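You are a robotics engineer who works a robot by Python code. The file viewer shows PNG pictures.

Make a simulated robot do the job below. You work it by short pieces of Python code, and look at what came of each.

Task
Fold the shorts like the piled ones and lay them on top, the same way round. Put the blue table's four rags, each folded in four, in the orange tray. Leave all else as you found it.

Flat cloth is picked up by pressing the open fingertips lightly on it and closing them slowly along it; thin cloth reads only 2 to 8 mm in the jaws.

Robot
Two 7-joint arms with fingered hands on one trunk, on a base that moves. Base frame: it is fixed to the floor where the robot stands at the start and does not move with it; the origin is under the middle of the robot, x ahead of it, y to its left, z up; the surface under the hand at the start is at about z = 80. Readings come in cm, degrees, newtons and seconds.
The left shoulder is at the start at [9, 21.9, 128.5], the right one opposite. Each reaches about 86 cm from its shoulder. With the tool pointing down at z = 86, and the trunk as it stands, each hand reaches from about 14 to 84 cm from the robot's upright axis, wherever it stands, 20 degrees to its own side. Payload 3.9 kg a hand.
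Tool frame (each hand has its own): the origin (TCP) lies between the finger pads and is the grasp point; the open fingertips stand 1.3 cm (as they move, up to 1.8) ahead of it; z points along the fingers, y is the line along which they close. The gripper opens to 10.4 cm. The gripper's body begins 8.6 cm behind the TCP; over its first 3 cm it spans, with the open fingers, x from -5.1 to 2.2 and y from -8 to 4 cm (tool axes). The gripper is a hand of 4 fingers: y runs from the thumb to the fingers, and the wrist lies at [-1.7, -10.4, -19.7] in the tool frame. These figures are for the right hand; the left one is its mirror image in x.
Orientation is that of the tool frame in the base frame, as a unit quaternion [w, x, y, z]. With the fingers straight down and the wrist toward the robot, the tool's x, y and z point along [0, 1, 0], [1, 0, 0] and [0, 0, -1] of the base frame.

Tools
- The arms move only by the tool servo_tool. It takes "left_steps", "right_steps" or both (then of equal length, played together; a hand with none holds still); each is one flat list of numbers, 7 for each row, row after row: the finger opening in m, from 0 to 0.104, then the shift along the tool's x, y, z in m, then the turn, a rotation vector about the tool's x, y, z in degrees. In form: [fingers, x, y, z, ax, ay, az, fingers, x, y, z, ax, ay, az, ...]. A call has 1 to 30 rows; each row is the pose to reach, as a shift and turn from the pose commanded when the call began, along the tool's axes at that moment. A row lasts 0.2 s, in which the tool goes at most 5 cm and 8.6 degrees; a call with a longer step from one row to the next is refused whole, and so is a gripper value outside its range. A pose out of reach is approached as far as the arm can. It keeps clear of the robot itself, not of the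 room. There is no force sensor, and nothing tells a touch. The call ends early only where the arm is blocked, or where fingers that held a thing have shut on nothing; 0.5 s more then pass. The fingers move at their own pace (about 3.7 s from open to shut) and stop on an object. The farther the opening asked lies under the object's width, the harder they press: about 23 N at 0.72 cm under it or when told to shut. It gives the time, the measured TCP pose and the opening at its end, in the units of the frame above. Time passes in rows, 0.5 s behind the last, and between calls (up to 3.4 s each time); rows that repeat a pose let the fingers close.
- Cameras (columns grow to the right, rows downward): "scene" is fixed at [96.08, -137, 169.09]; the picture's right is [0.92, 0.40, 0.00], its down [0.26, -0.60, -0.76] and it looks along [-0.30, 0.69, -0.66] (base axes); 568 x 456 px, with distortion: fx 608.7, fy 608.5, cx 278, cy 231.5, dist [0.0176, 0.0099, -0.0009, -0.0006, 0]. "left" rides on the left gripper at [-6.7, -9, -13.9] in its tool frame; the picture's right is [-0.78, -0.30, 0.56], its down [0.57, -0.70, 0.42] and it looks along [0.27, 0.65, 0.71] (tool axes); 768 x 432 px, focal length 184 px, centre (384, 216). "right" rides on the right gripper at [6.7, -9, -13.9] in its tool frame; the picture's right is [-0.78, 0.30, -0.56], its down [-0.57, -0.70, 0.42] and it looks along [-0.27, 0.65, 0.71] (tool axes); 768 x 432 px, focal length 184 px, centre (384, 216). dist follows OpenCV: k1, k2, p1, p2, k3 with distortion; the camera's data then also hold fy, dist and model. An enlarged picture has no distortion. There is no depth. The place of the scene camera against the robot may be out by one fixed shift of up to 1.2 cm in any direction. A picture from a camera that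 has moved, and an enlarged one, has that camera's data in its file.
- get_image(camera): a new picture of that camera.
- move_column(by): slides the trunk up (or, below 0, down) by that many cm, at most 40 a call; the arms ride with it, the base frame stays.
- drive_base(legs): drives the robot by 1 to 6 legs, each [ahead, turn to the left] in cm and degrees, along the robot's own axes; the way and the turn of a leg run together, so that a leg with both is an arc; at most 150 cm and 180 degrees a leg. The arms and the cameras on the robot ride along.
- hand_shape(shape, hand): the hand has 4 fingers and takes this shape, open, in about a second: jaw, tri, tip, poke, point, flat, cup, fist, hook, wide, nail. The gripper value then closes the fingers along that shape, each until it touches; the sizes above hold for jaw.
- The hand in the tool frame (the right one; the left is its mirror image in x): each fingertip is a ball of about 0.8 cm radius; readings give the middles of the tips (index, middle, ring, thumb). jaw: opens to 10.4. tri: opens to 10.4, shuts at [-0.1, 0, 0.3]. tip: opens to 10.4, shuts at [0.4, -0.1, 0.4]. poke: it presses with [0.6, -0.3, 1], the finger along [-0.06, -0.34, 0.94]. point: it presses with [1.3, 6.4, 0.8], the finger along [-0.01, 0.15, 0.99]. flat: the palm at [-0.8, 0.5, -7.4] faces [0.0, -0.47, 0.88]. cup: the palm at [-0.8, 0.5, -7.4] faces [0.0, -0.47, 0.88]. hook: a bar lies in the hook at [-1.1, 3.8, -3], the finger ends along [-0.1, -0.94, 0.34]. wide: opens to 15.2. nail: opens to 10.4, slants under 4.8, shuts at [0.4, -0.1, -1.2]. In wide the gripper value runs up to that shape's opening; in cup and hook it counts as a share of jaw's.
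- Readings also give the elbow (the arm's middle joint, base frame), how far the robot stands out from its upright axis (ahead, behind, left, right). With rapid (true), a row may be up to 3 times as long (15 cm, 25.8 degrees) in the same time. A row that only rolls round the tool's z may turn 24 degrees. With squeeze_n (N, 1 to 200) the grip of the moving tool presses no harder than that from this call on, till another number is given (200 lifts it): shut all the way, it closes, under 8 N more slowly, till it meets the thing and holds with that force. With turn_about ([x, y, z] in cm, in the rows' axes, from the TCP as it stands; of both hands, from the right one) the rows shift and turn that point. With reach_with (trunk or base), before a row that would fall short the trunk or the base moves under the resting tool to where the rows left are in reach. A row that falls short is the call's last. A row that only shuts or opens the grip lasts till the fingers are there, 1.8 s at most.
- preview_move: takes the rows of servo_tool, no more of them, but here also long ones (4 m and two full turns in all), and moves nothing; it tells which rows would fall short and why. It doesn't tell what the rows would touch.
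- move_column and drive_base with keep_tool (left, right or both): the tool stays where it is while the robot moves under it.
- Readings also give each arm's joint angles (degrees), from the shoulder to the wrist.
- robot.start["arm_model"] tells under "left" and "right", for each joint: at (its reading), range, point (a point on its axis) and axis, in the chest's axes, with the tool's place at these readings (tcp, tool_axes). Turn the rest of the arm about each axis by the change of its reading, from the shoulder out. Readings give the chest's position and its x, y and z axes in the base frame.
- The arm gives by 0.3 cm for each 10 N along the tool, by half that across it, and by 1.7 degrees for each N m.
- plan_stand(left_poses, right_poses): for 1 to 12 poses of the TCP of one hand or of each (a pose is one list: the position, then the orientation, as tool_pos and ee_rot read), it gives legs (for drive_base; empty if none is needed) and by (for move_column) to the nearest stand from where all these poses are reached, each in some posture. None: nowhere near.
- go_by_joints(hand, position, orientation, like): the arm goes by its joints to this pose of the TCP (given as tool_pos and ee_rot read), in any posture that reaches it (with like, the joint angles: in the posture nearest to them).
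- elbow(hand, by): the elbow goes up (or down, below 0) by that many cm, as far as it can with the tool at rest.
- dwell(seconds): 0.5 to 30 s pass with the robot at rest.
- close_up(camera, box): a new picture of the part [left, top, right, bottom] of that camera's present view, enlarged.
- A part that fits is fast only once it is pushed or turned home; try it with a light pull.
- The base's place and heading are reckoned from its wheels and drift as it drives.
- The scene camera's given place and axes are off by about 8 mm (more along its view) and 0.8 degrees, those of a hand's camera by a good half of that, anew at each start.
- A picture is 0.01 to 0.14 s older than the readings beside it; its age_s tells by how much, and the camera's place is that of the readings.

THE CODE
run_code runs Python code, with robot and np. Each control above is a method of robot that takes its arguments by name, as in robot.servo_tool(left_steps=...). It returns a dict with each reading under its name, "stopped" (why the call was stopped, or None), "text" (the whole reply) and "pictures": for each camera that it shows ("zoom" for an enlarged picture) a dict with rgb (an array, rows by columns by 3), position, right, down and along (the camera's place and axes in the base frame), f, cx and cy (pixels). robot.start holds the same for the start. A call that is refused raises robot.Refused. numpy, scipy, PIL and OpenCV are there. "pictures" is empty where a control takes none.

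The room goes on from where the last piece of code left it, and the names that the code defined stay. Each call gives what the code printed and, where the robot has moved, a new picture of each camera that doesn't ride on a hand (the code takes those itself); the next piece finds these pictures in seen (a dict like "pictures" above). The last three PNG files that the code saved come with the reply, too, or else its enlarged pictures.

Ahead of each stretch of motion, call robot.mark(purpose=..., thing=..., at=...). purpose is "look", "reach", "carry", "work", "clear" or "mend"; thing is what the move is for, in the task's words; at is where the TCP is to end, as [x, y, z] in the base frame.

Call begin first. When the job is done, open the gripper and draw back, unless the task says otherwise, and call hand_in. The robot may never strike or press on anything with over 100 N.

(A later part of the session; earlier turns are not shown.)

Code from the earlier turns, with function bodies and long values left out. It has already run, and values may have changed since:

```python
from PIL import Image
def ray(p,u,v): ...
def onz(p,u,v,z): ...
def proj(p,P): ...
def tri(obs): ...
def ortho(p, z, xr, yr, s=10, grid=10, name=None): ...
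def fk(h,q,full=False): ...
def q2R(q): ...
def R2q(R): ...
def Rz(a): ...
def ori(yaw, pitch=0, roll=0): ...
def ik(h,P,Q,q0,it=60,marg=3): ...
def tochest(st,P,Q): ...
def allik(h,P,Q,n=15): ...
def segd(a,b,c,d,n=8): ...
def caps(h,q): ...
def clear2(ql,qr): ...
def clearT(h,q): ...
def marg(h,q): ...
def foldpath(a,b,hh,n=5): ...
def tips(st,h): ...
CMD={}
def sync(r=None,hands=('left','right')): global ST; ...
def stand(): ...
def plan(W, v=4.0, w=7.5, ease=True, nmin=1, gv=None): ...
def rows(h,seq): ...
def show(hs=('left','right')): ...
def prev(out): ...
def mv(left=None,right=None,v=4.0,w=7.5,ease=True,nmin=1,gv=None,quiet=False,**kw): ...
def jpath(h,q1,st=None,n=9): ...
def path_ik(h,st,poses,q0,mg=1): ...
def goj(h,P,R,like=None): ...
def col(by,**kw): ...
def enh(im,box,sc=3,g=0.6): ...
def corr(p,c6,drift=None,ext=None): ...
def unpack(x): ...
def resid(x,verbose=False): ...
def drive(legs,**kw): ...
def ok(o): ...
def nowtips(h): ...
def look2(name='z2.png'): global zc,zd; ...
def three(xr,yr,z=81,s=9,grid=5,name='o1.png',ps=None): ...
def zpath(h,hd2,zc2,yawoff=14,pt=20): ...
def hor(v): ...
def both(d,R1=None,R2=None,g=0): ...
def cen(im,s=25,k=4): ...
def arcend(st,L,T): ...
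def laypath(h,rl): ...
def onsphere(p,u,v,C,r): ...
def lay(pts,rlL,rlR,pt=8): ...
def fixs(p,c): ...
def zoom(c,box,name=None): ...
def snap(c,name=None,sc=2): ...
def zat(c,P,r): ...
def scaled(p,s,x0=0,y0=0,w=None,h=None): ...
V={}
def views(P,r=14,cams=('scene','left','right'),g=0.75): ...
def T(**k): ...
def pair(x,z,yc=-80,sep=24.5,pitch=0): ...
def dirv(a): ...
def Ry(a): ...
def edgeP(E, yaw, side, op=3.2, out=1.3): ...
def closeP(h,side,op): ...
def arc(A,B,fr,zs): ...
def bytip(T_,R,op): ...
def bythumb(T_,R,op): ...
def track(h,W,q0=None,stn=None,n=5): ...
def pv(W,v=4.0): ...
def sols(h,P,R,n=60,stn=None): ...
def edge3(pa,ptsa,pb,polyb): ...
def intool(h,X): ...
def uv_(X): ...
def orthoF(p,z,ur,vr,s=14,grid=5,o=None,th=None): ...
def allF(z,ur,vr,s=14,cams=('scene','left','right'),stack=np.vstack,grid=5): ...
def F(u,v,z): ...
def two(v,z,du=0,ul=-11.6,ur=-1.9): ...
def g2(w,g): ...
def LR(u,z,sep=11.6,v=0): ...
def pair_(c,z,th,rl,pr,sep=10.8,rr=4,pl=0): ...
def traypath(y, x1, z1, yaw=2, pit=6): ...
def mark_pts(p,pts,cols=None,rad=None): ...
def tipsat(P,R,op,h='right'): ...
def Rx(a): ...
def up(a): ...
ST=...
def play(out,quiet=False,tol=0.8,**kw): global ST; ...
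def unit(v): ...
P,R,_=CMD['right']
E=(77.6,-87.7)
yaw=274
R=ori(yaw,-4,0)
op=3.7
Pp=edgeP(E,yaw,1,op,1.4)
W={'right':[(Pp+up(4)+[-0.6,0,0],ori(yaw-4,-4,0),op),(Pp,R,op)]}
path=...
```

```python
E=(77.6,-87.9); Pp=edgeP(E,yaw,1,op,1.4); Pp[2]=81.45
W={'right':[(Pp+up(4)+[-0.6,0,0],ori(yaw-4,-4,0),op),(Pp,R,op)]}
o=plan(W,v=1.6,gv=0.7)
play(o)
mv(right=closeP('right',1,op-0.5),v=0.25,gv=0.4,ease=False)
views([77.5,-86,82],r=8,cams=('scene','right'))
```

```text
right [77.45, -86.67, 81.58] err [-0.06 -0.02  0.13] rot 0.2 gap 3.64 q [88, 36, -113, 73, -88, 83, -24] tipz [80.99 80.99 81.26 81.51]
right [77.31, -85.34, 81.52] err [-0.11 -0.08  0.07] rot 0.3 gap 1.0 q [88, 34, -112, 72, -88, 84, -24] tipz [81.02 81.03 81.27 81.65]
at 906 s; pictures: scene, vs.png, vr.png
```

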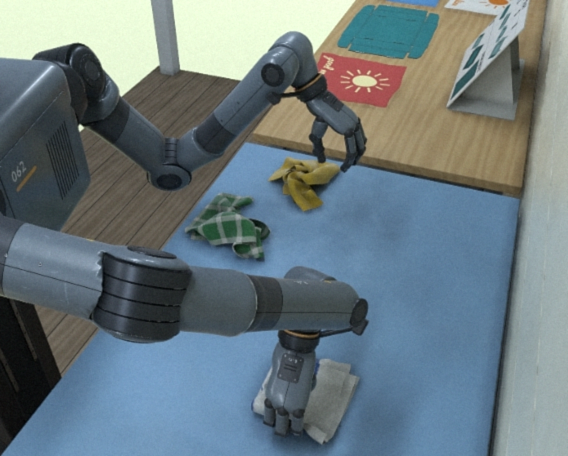

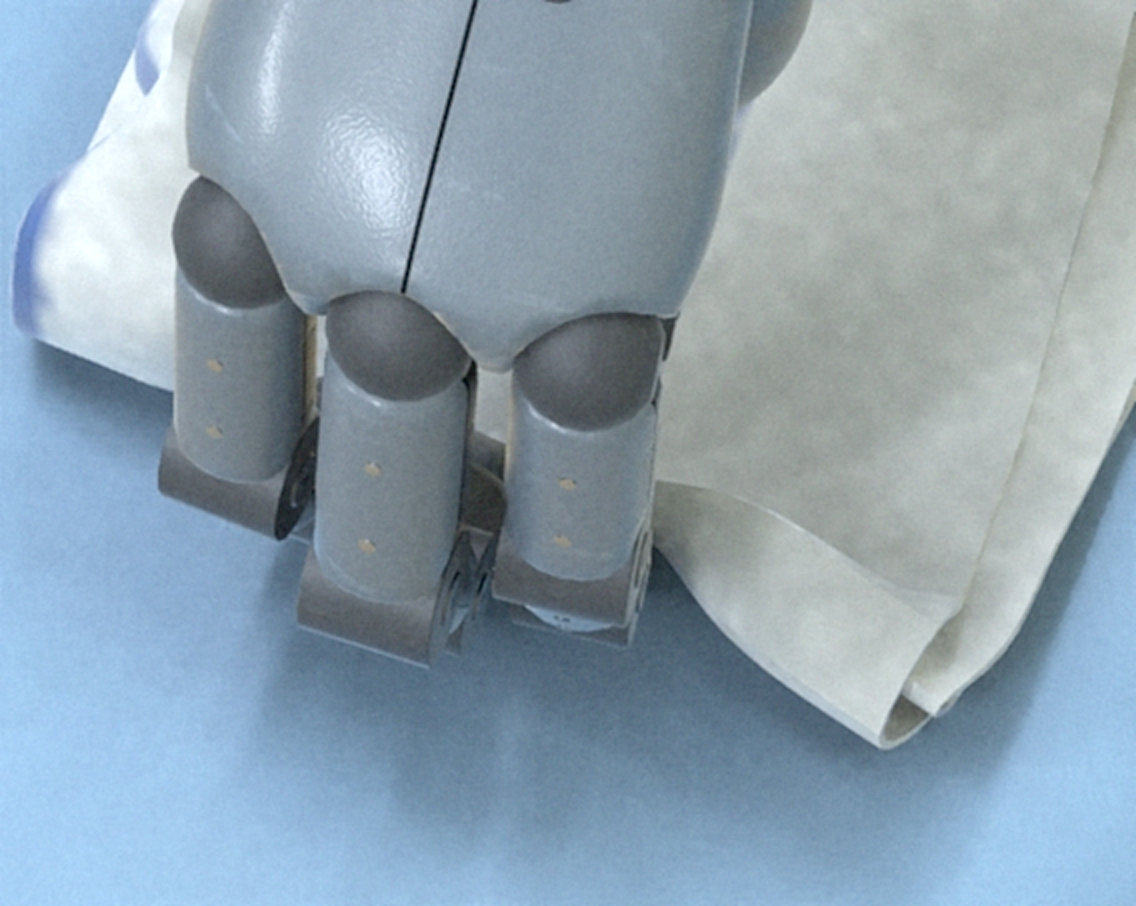

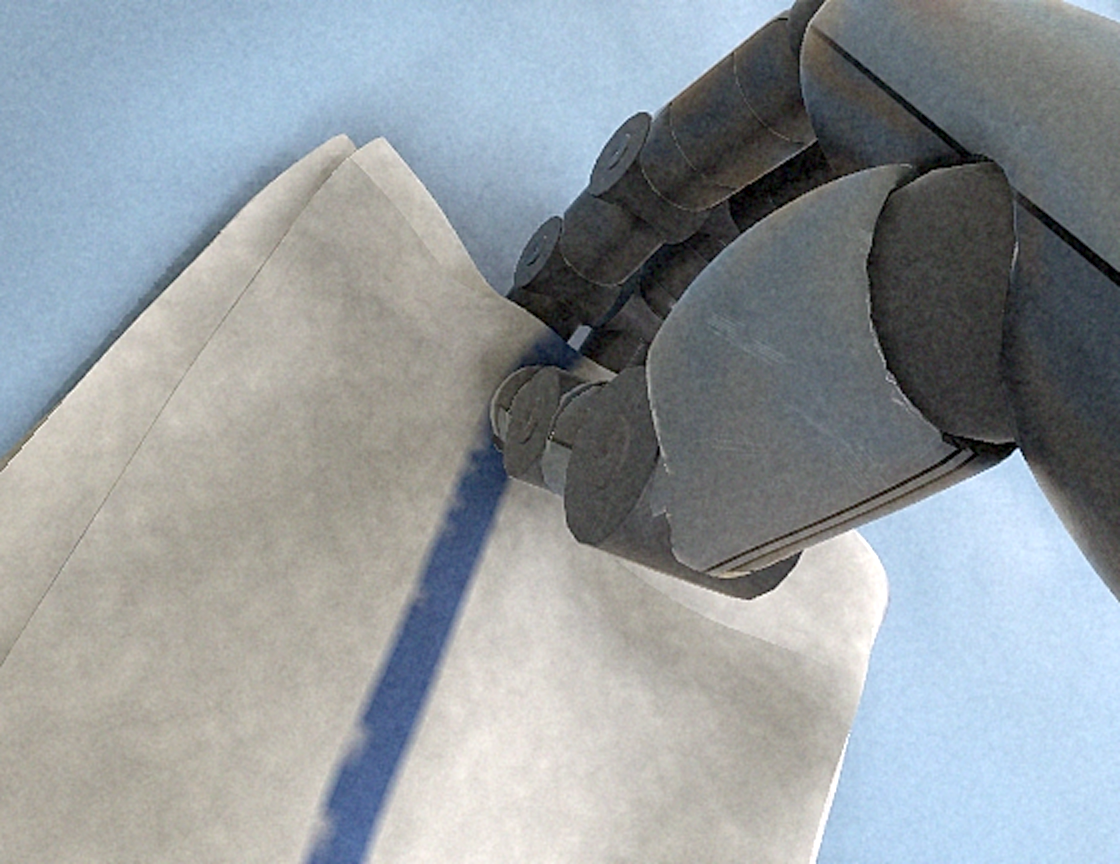

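```python
pre=zat('scene',[77,-79,81],11)
P,R,_=CMD['right']
robot.mark(purpose='carry',thing='white rag',at=[90.7,-148.3,84.6])
mv(right=[(P+up(2),R,0),(P+[0,-0.5,4.5],ori(274,-8,0),0)],v=1.0)
views([77,-81,83],r=10,cams=('scene','right','left'))
```

```text
right [77.35, -85.79, 85.91] err [-0.07 -0.03 -0.04] rot 0.2 gap 0.76 q [92, 41, -110, 80, -86, 84, -25] tipz [85.33 85.34 85.76 85.95]
at 908 s; pictures: scene, vs.png, vr.png, vl.png
```

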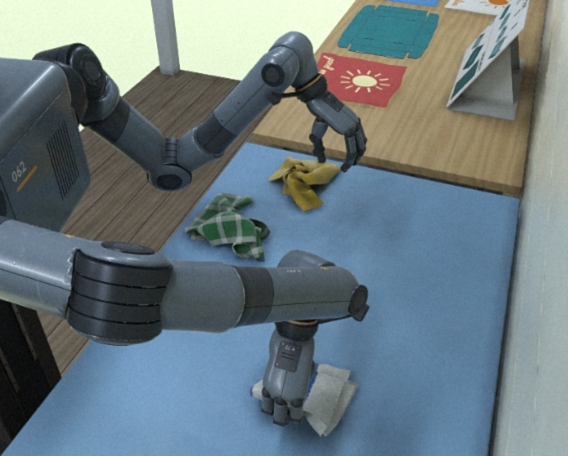

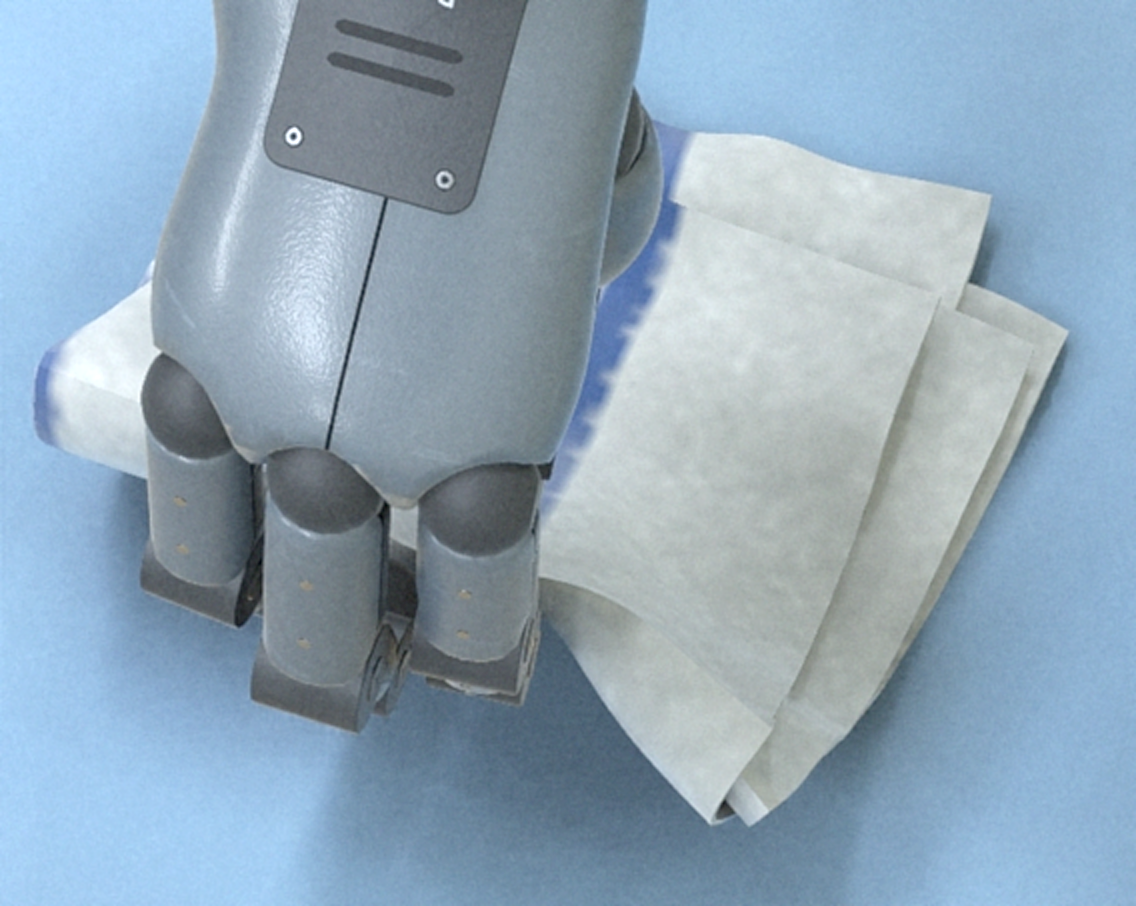

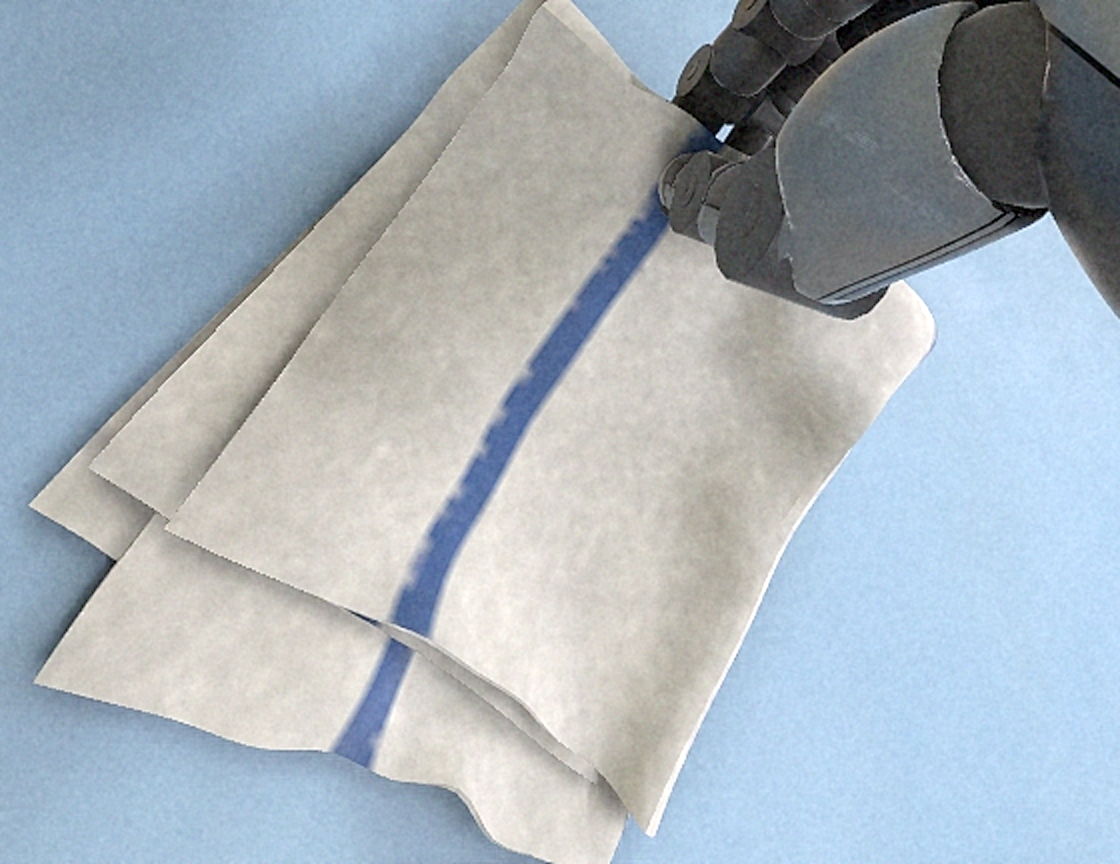

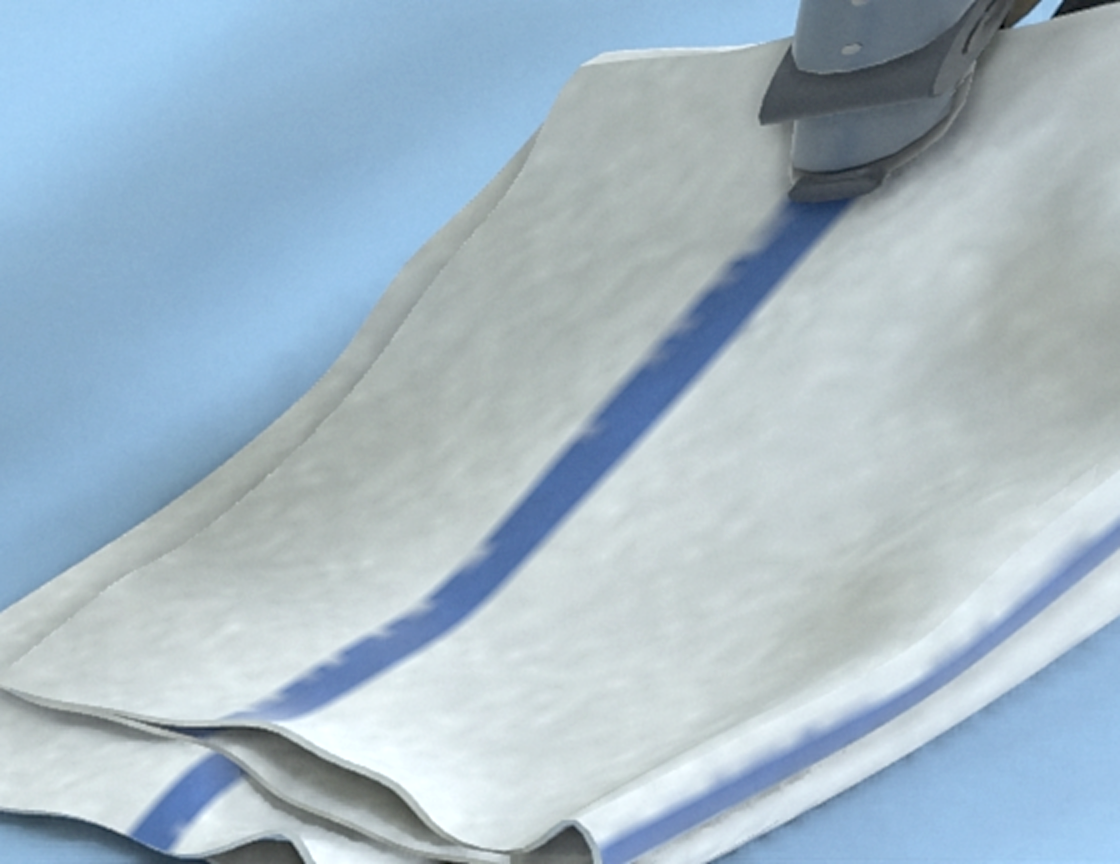

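```python
robot.mark(purpose='mend',thing='white rag',at=[77.4,-84.7,82])
mv(right=[(P+[0,0.5,2.2],ori(274,-12,0),0),(P+[0,0.9,0.7],ori(274,-12,0),0)],v=0.7)
views([77,-79,82],r=10,cams=('scene','right'))
Image.fromarray(ortho(snap('right'),81.0,(64,90),(-92,-66),s=28,grid=2)).save('o1.png')
```

```text
right [77.41, -84.43, 82.08] err [-0.01 -0.07 -0.07] rot 0.3 gap 0.76 q [89, 39, -111, 76, -86, 77, -25] tipz [81.42 81.42 81.97 82.15]
at 910 s; pictures: scene, vs.png, vr.png, o1.png
```

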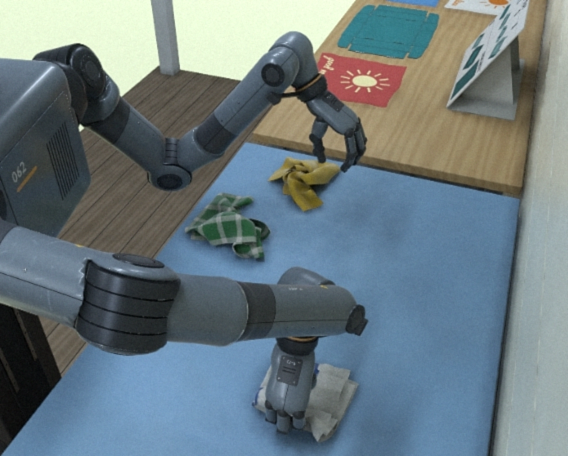

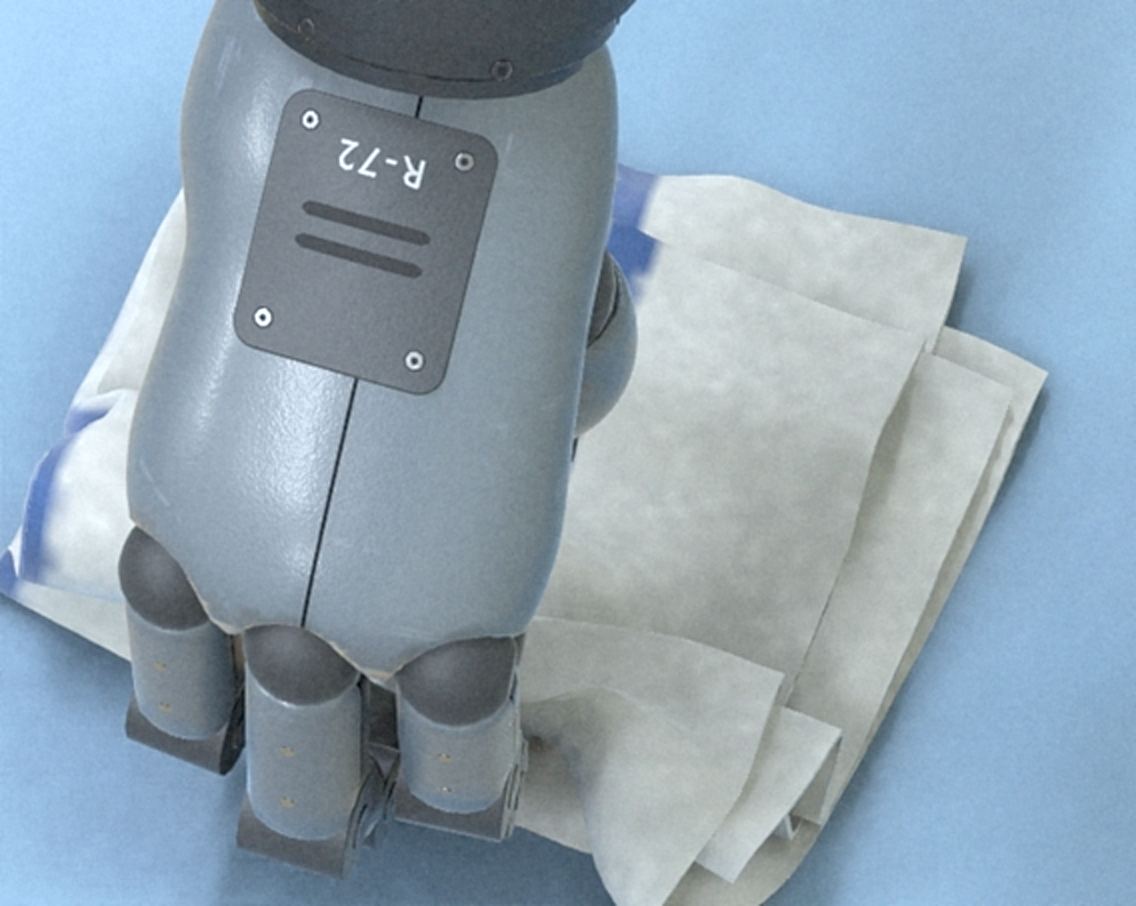

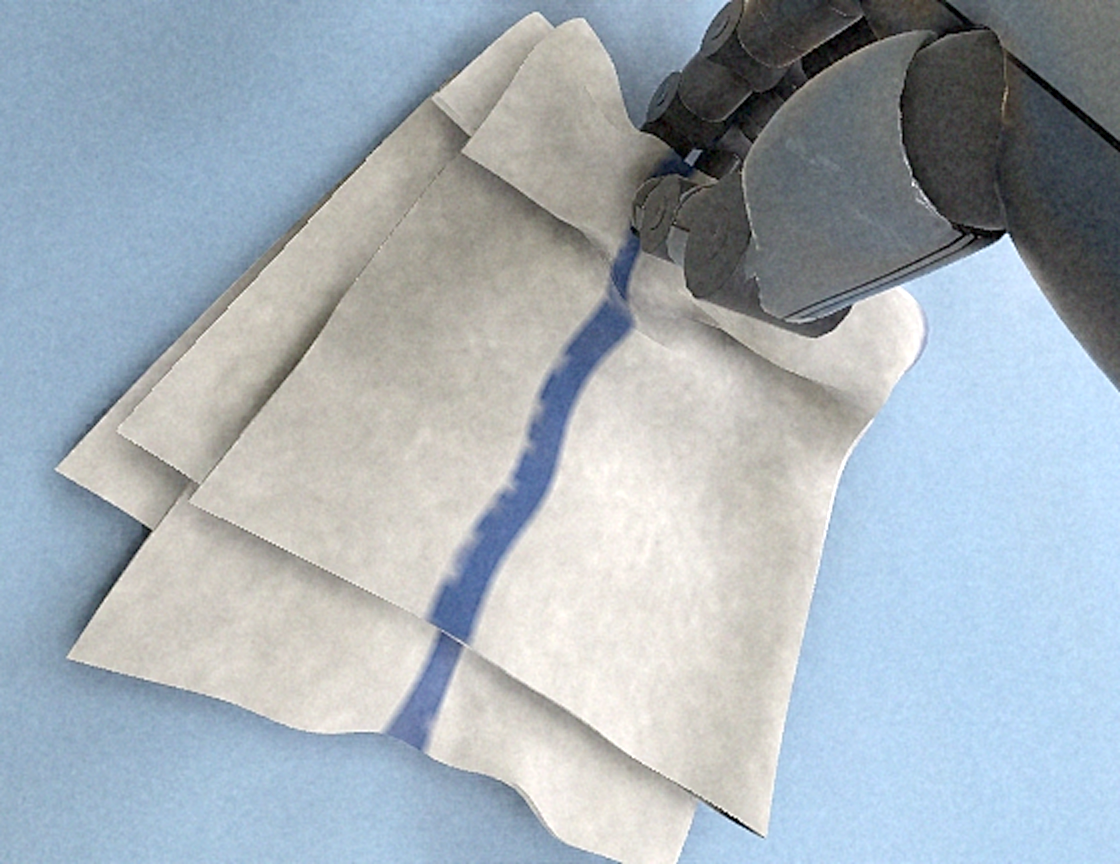

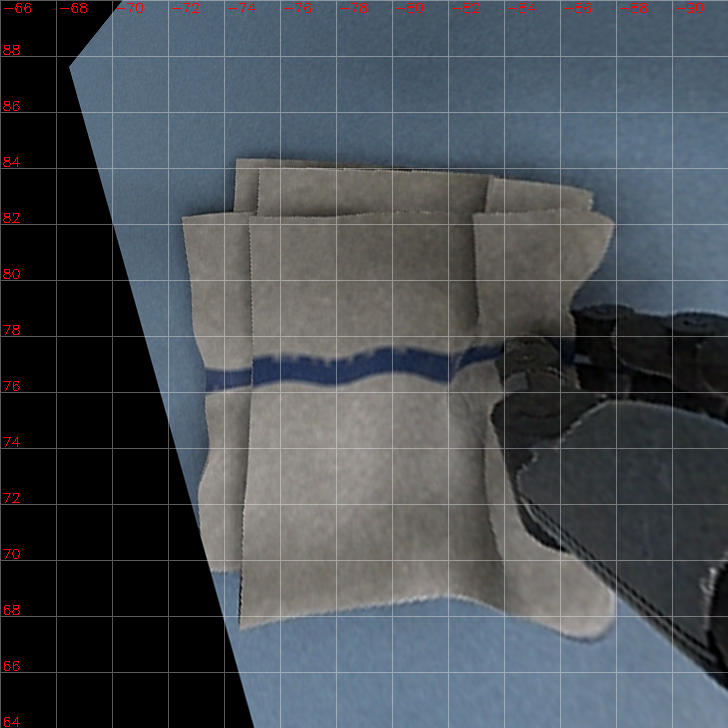

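```python
print(tips(ST,'right').round(1))
P1=CMD['right'][0]; R=ori(272,-6,0); y_=hor(R[:,1])
mv(right=[(P1+[0,-1.5,0.6],R,0),(P1+[0,-2.9,0.3],R,0)],v=0.6,quiet=True)
P2=CMD['right'][0]
mv(right=[(P2+0.9*y_,R,2.4),(P2+1.9*y_+up(0.3),R,4.4),(P2+1.0*y_+up(4),R,5.6)],v=0.7,gv=0.5)
views([77,-82,82],r=10,cams=('scene','right'))
Image.fromarray(ortho(snap('right'),81.0,(64,90),(-94,-68),s=28,grid=2)).save('o1.png')
```

```text
[[ 78.2 -85.5  81.4]
 [ 76.4 -85.7  81.4]
 [ 74.5 -85.3  82. ]
 [ 77.5 -84.1  82.1]]
right [77.35, -88.28, 86.37] err [-0.1  -0.02 -0.08] rot 0.4 gap 5.52 q [94, 44, -112, 82, -86, 84, -23] tipz [85.6  85.6  86.03 86.46]
at 916 s; pictures: scene, vs.png, vr.png, o1.png
```

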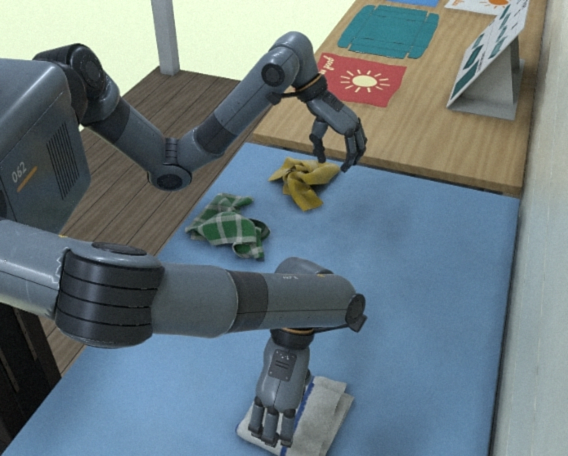

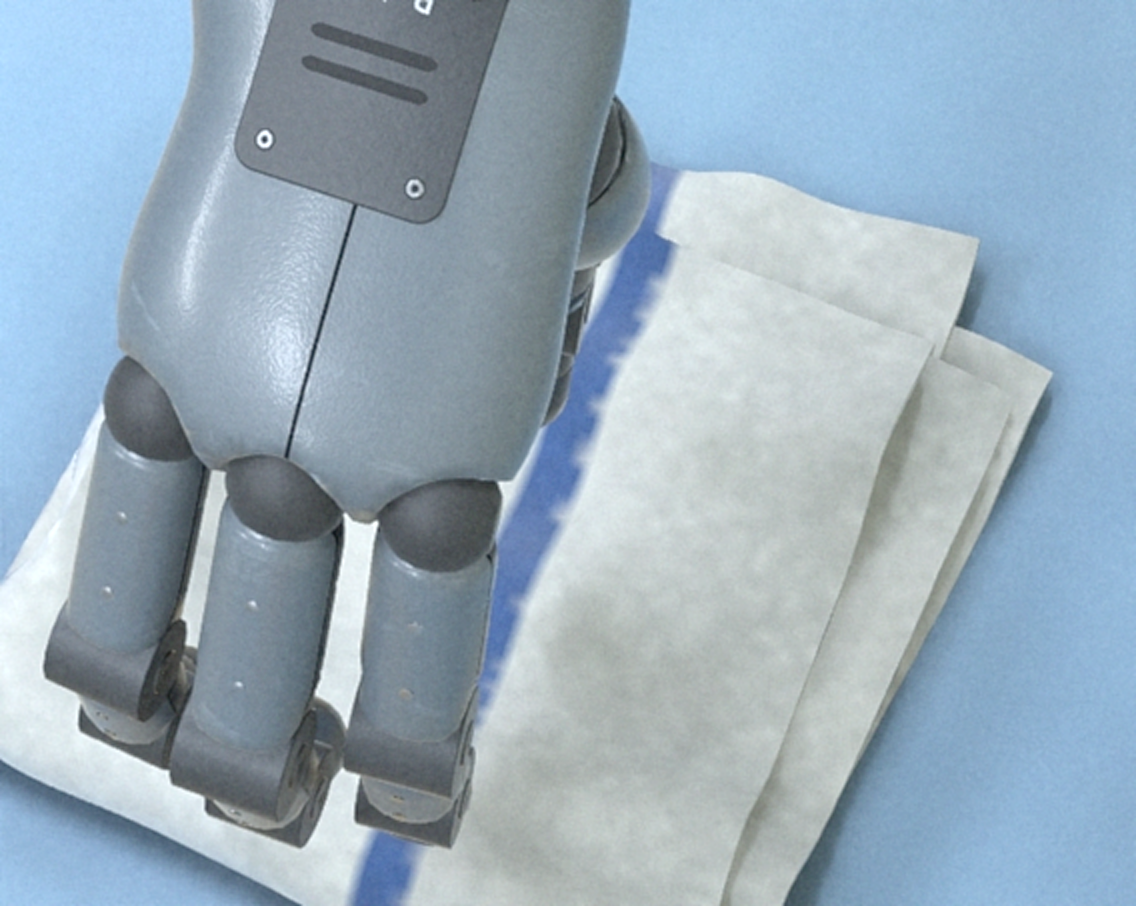

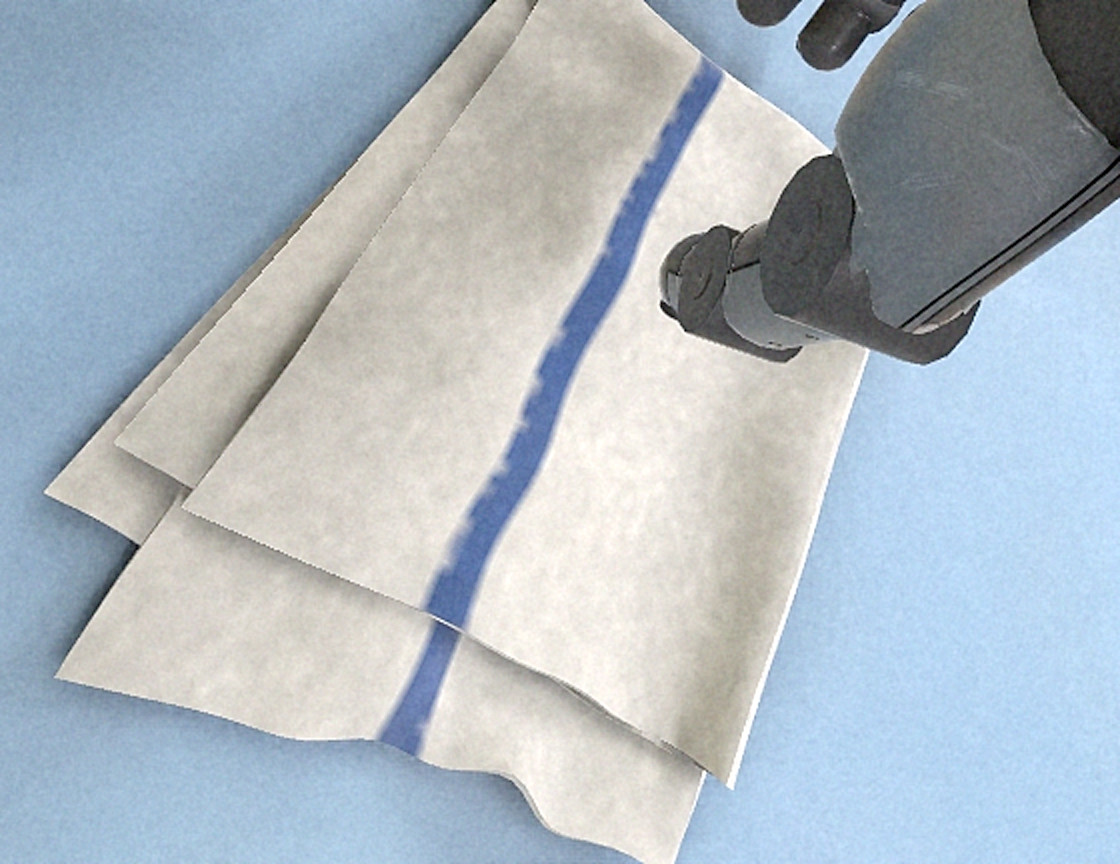

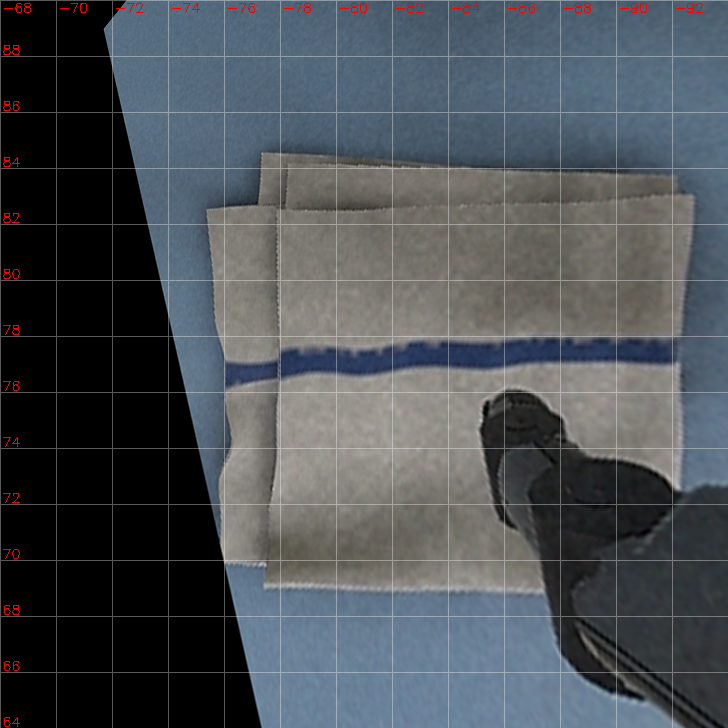

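```python
R=ori(270,0,0); op=4.9
Pp=bythumb((77.2,-84.2,81.15),R,op)[0]; print(Pp,tipsat(Pp,R,op).round(1))
robot.mark(purpose='reach',thing='white rag',at=Pp.tolist())
mv(right=[(Pp+up(2.2),R,op),(Pp,R,op)],v=1.2,gv=0.7)
W=closeP('right',1,op-1.2); W[0]=(W[0][0]+up(0.0),None,0)
mv(right=W,v=0.25,gv=0.4,ease=False)
views([77,-85,82],r=10,cams=('scene','right'))
```

```text
[ 77.2  -87.45  81.45] [[ 78.1 -90.7  81.1]
 [ 76.1 -90.7  81. ]
 [ 74.  -90.7  81.4]
 [ 77.2 -84.2  81.2]]
right [77.25, -87.43, 81.65] err [0.05 0.02 0.2 ] rot 0.4 gap 4.84 q [88, 34, -114, 70, -86, 87, -22] tipz [81.23 81.35 81.65 81.37]
right [77.19, -85.92, 81.69] err [-0.01 -0.12  0.24] rot 0.4 gap 1.12 q [88, 31, -113, 68, -86, 88, -22] tipz [81.37 81.4  81.54 81.54]
at 921 s; pictures: scene, vs.png, vr.png
```

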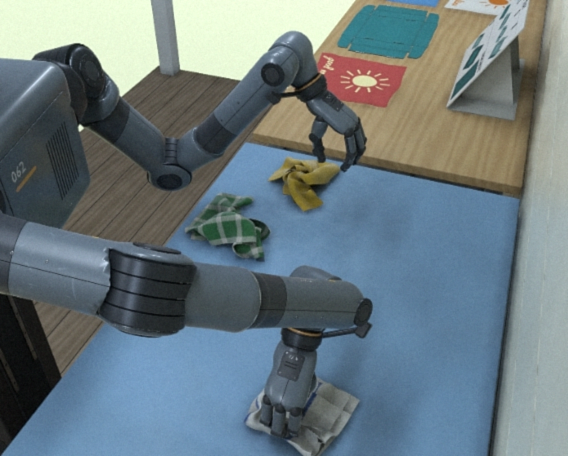

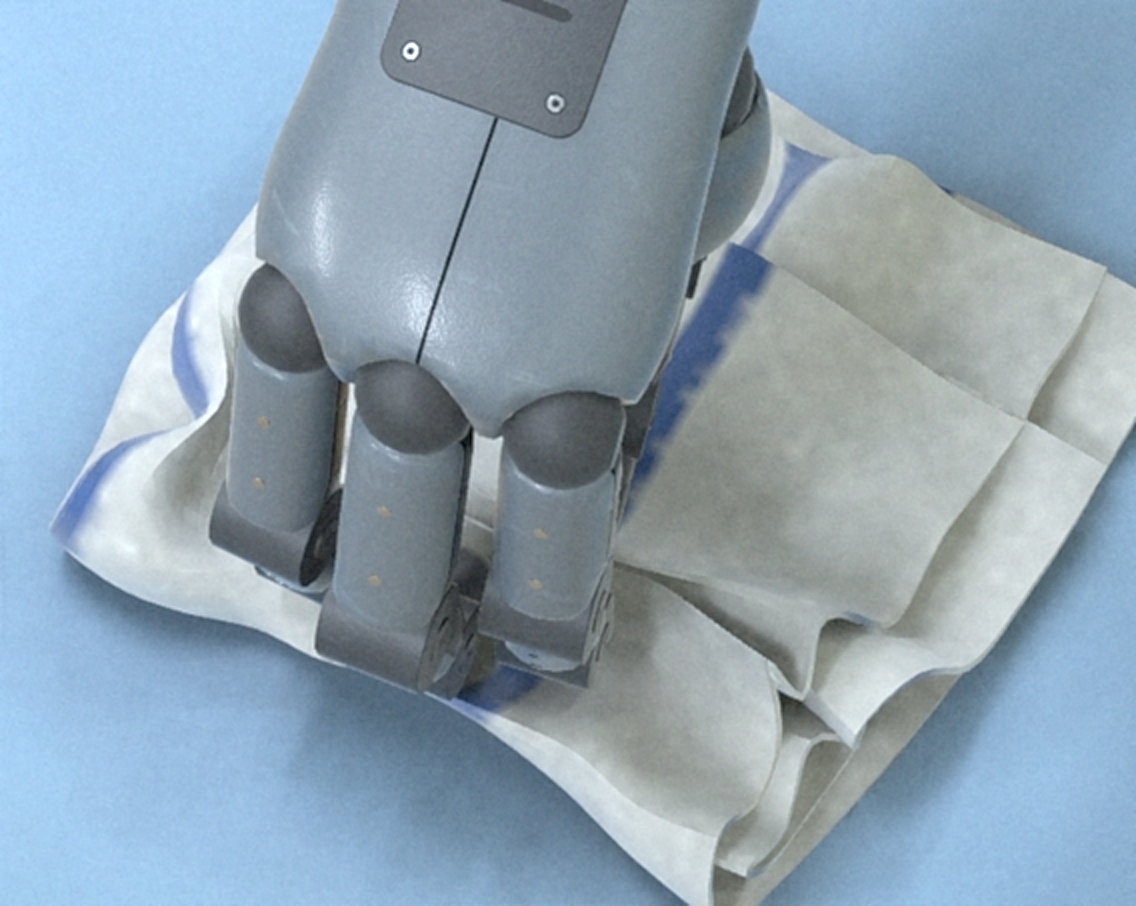

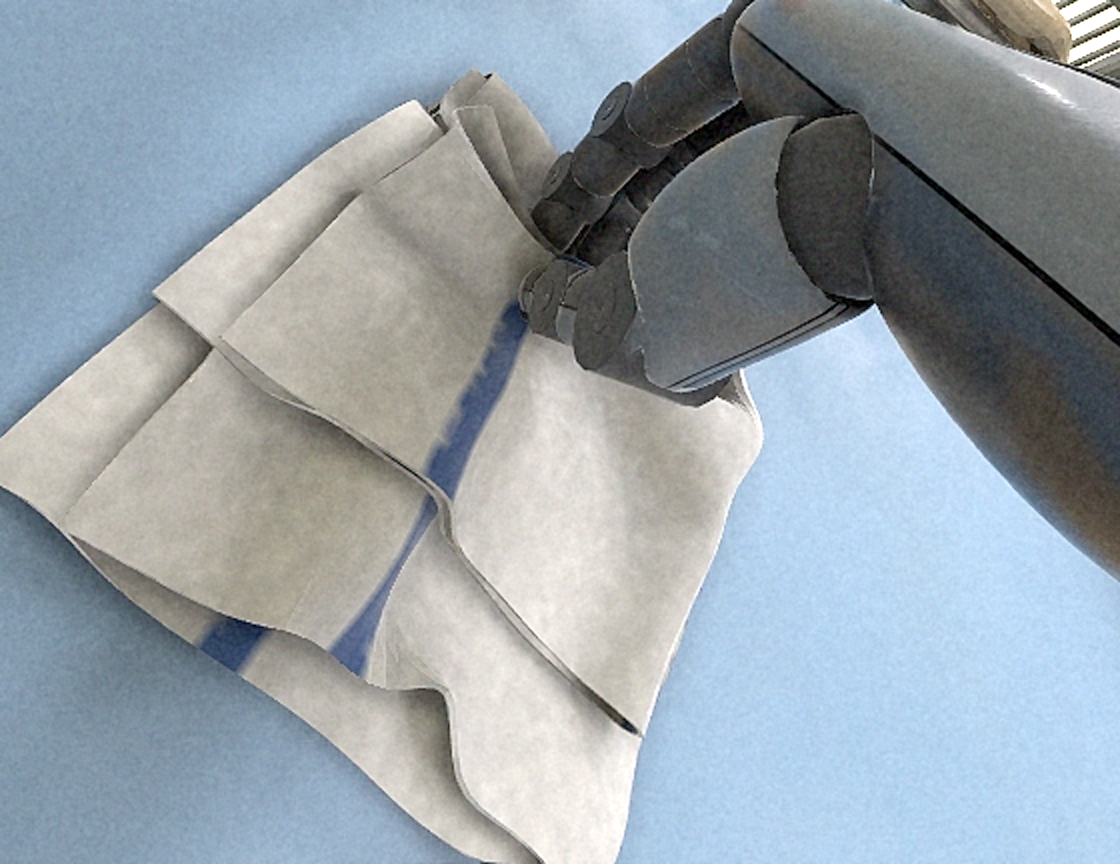

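```python
robot.mark(purpose='mend',thing='white rag',at=[77.2,-87.7,81.5])
mv(right=[(Pp+[0,-0.25,0],None,5.3)],v=0.25,gv=0.45,ease=False)
mv(right=[(Pp+[0,0.6,4.2],None,3.6)],v=1.0,gv=0.5)
views([77,-84,82],r=11,cams=('scene','right'))
Image.fromarray(ortho(snap('right'),81.0,(64,90),(-96,-70),s=28,grid=2)).save('o1.png')
```

```text
right [77.18, -87.64, 81.64] err [-0.02  0.06  0.19] rot 0.5 gap 5.12 q [88, 34, -114, 71, -86, 87, -22] tipz [81.27 81.39 81.65 81.3 ]
right [77.19, -86.86, 85.62] err [-0.01 -0.01 -0.03] rot 0.5 gap 3.6 q [92, 36, -112, 74, -85, 90, -22] tipz [85.26 85.26 85.62 85.38]
at 926 s; pictures: scene, vs.png, vr.png, o1.png
```

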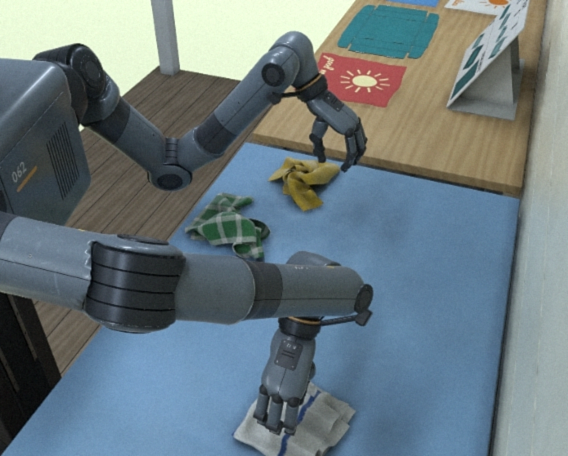

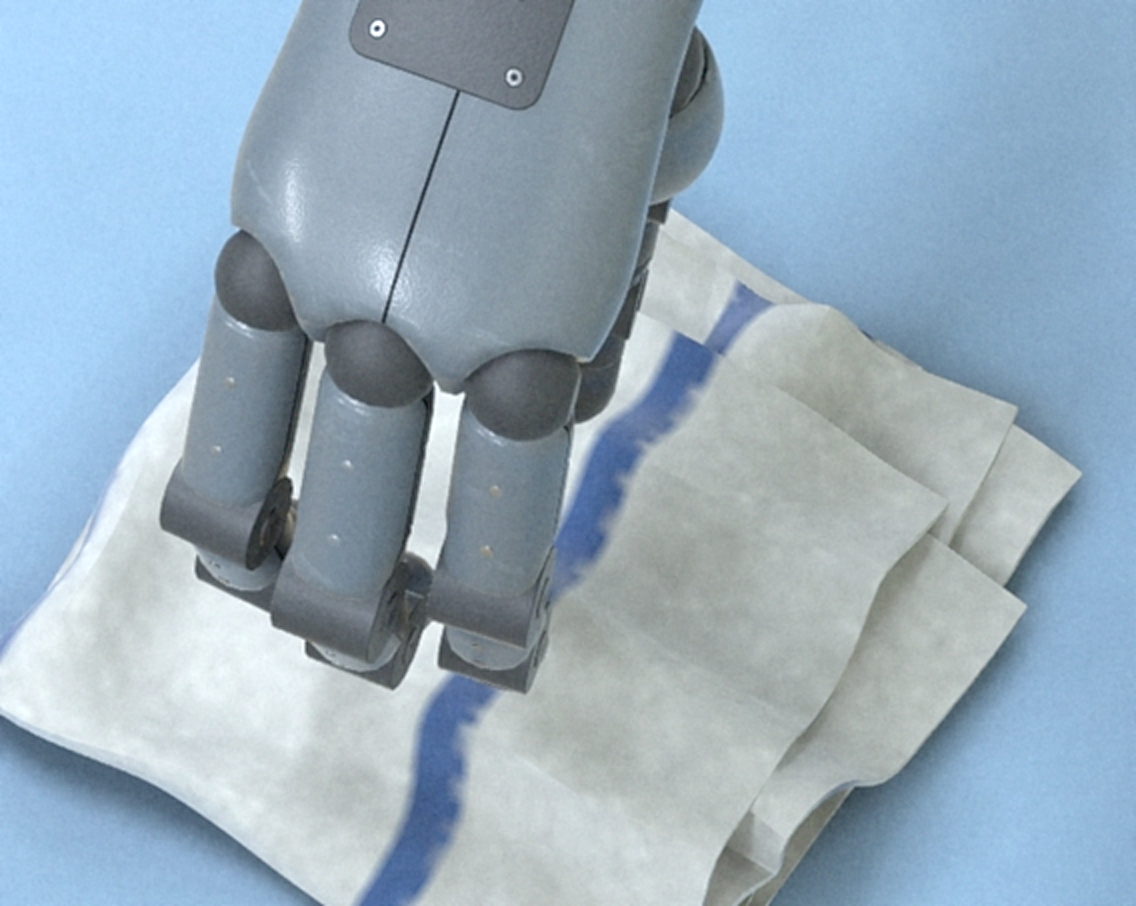

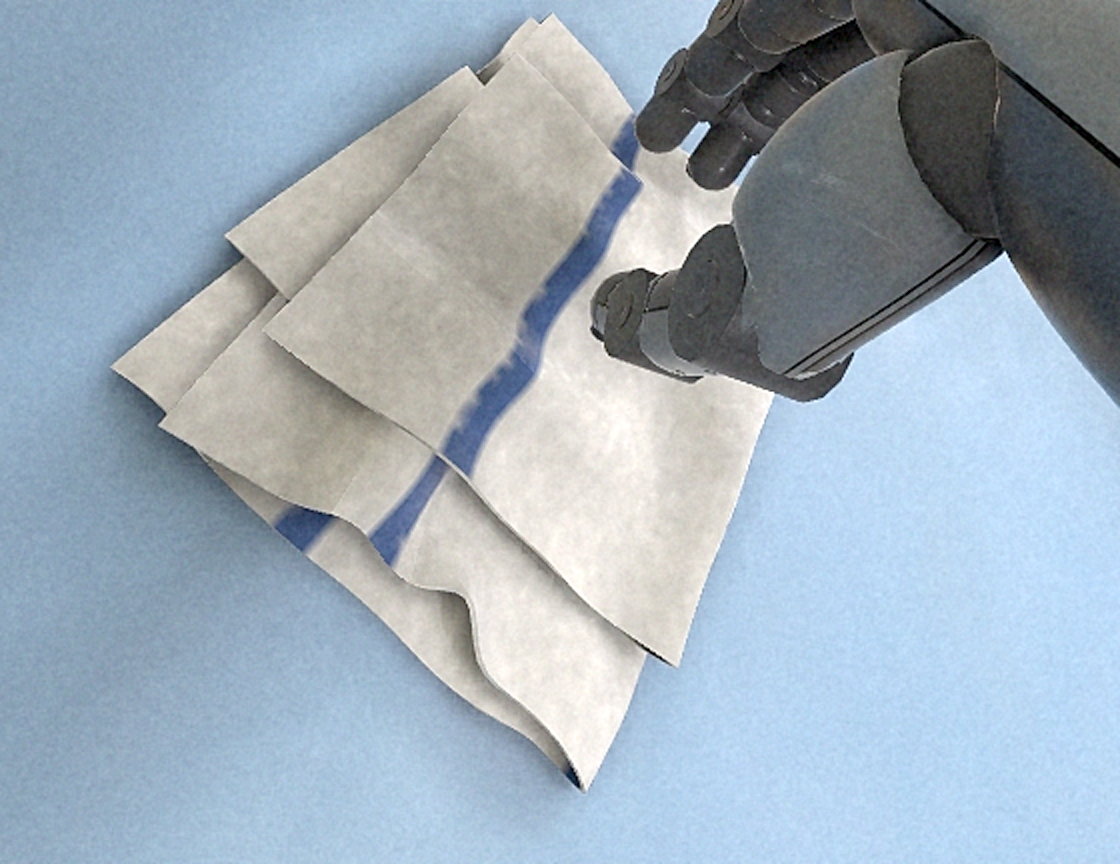

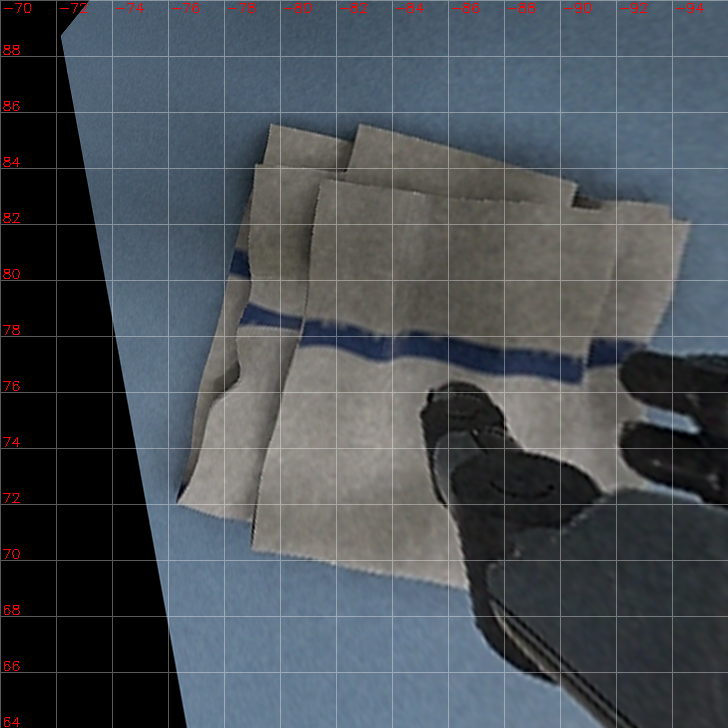

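```python
u_=dirv(78); R=ori(258,0,0); op=3.1
Pp=bythumb((77.4,-81.9,81.15),R,op)[0]; print(Pp,tipsat(Pp,R,op).round(1))
robot.mark(purpose='mend',thing='white rag',at=(Pp+5*u_+up(1.3)).tolist())
mv(right=[(Pp+up(2.6),R,op),(Pp,R,op)],v=1.2,gv=0.7)
mv(right=[(None,None,0),(None,None,0)],gv=0.4,ease=False)
if ST['right_finger_gap']>0.4:
    mv(right=[(Pp+up(2.2)+0.2*u_,R,0),(Pp+up(4.2)+1.2*u_,R,0)],v=0.9)
views([77,-83,83],r=10,cams=('scene','right'))
Image.fromarray(ortho(snap('right'),81.0,(64,90),(-96,-70),s=28,grid=2)).save('o1.png')
```

```text
[ 76.91140753 -84.19864686  81.45      ] [[ 77.3 -86.7  81.1]
 [ 75.3 -86.3  81. ]
 [ 73.3 -85.8  81.4]
 [ 77.4 -81.9  81.2]]
right [76.9, -84.23, 81.68] err [-0.01 -0.03  0.23] rot 0.3 gap 3.08 q [86, 28, -111, 60, -80, 92, -16] tipz [81.29 81.31 81.65 81.43]
right [76.92, -84.29, 81.6] err [ 0.01 -0.09  0.15] rot 0.2 gap 0.72 q [86, 27, -111, 60, -80, 92, -16] tipz [81.18 81.26 81.56 81.64]
right [77.13, -83.08, 85.59] err [-0.03 -0.06 -0.06] rot 0.3 gap 0.2 q [90, 29, -110, 62, -79, 96, -16] tipz [85.17 85.16 85.62 85.57]
at 932 s; pictures: scene, vs.png, vr.png, o1.png
```

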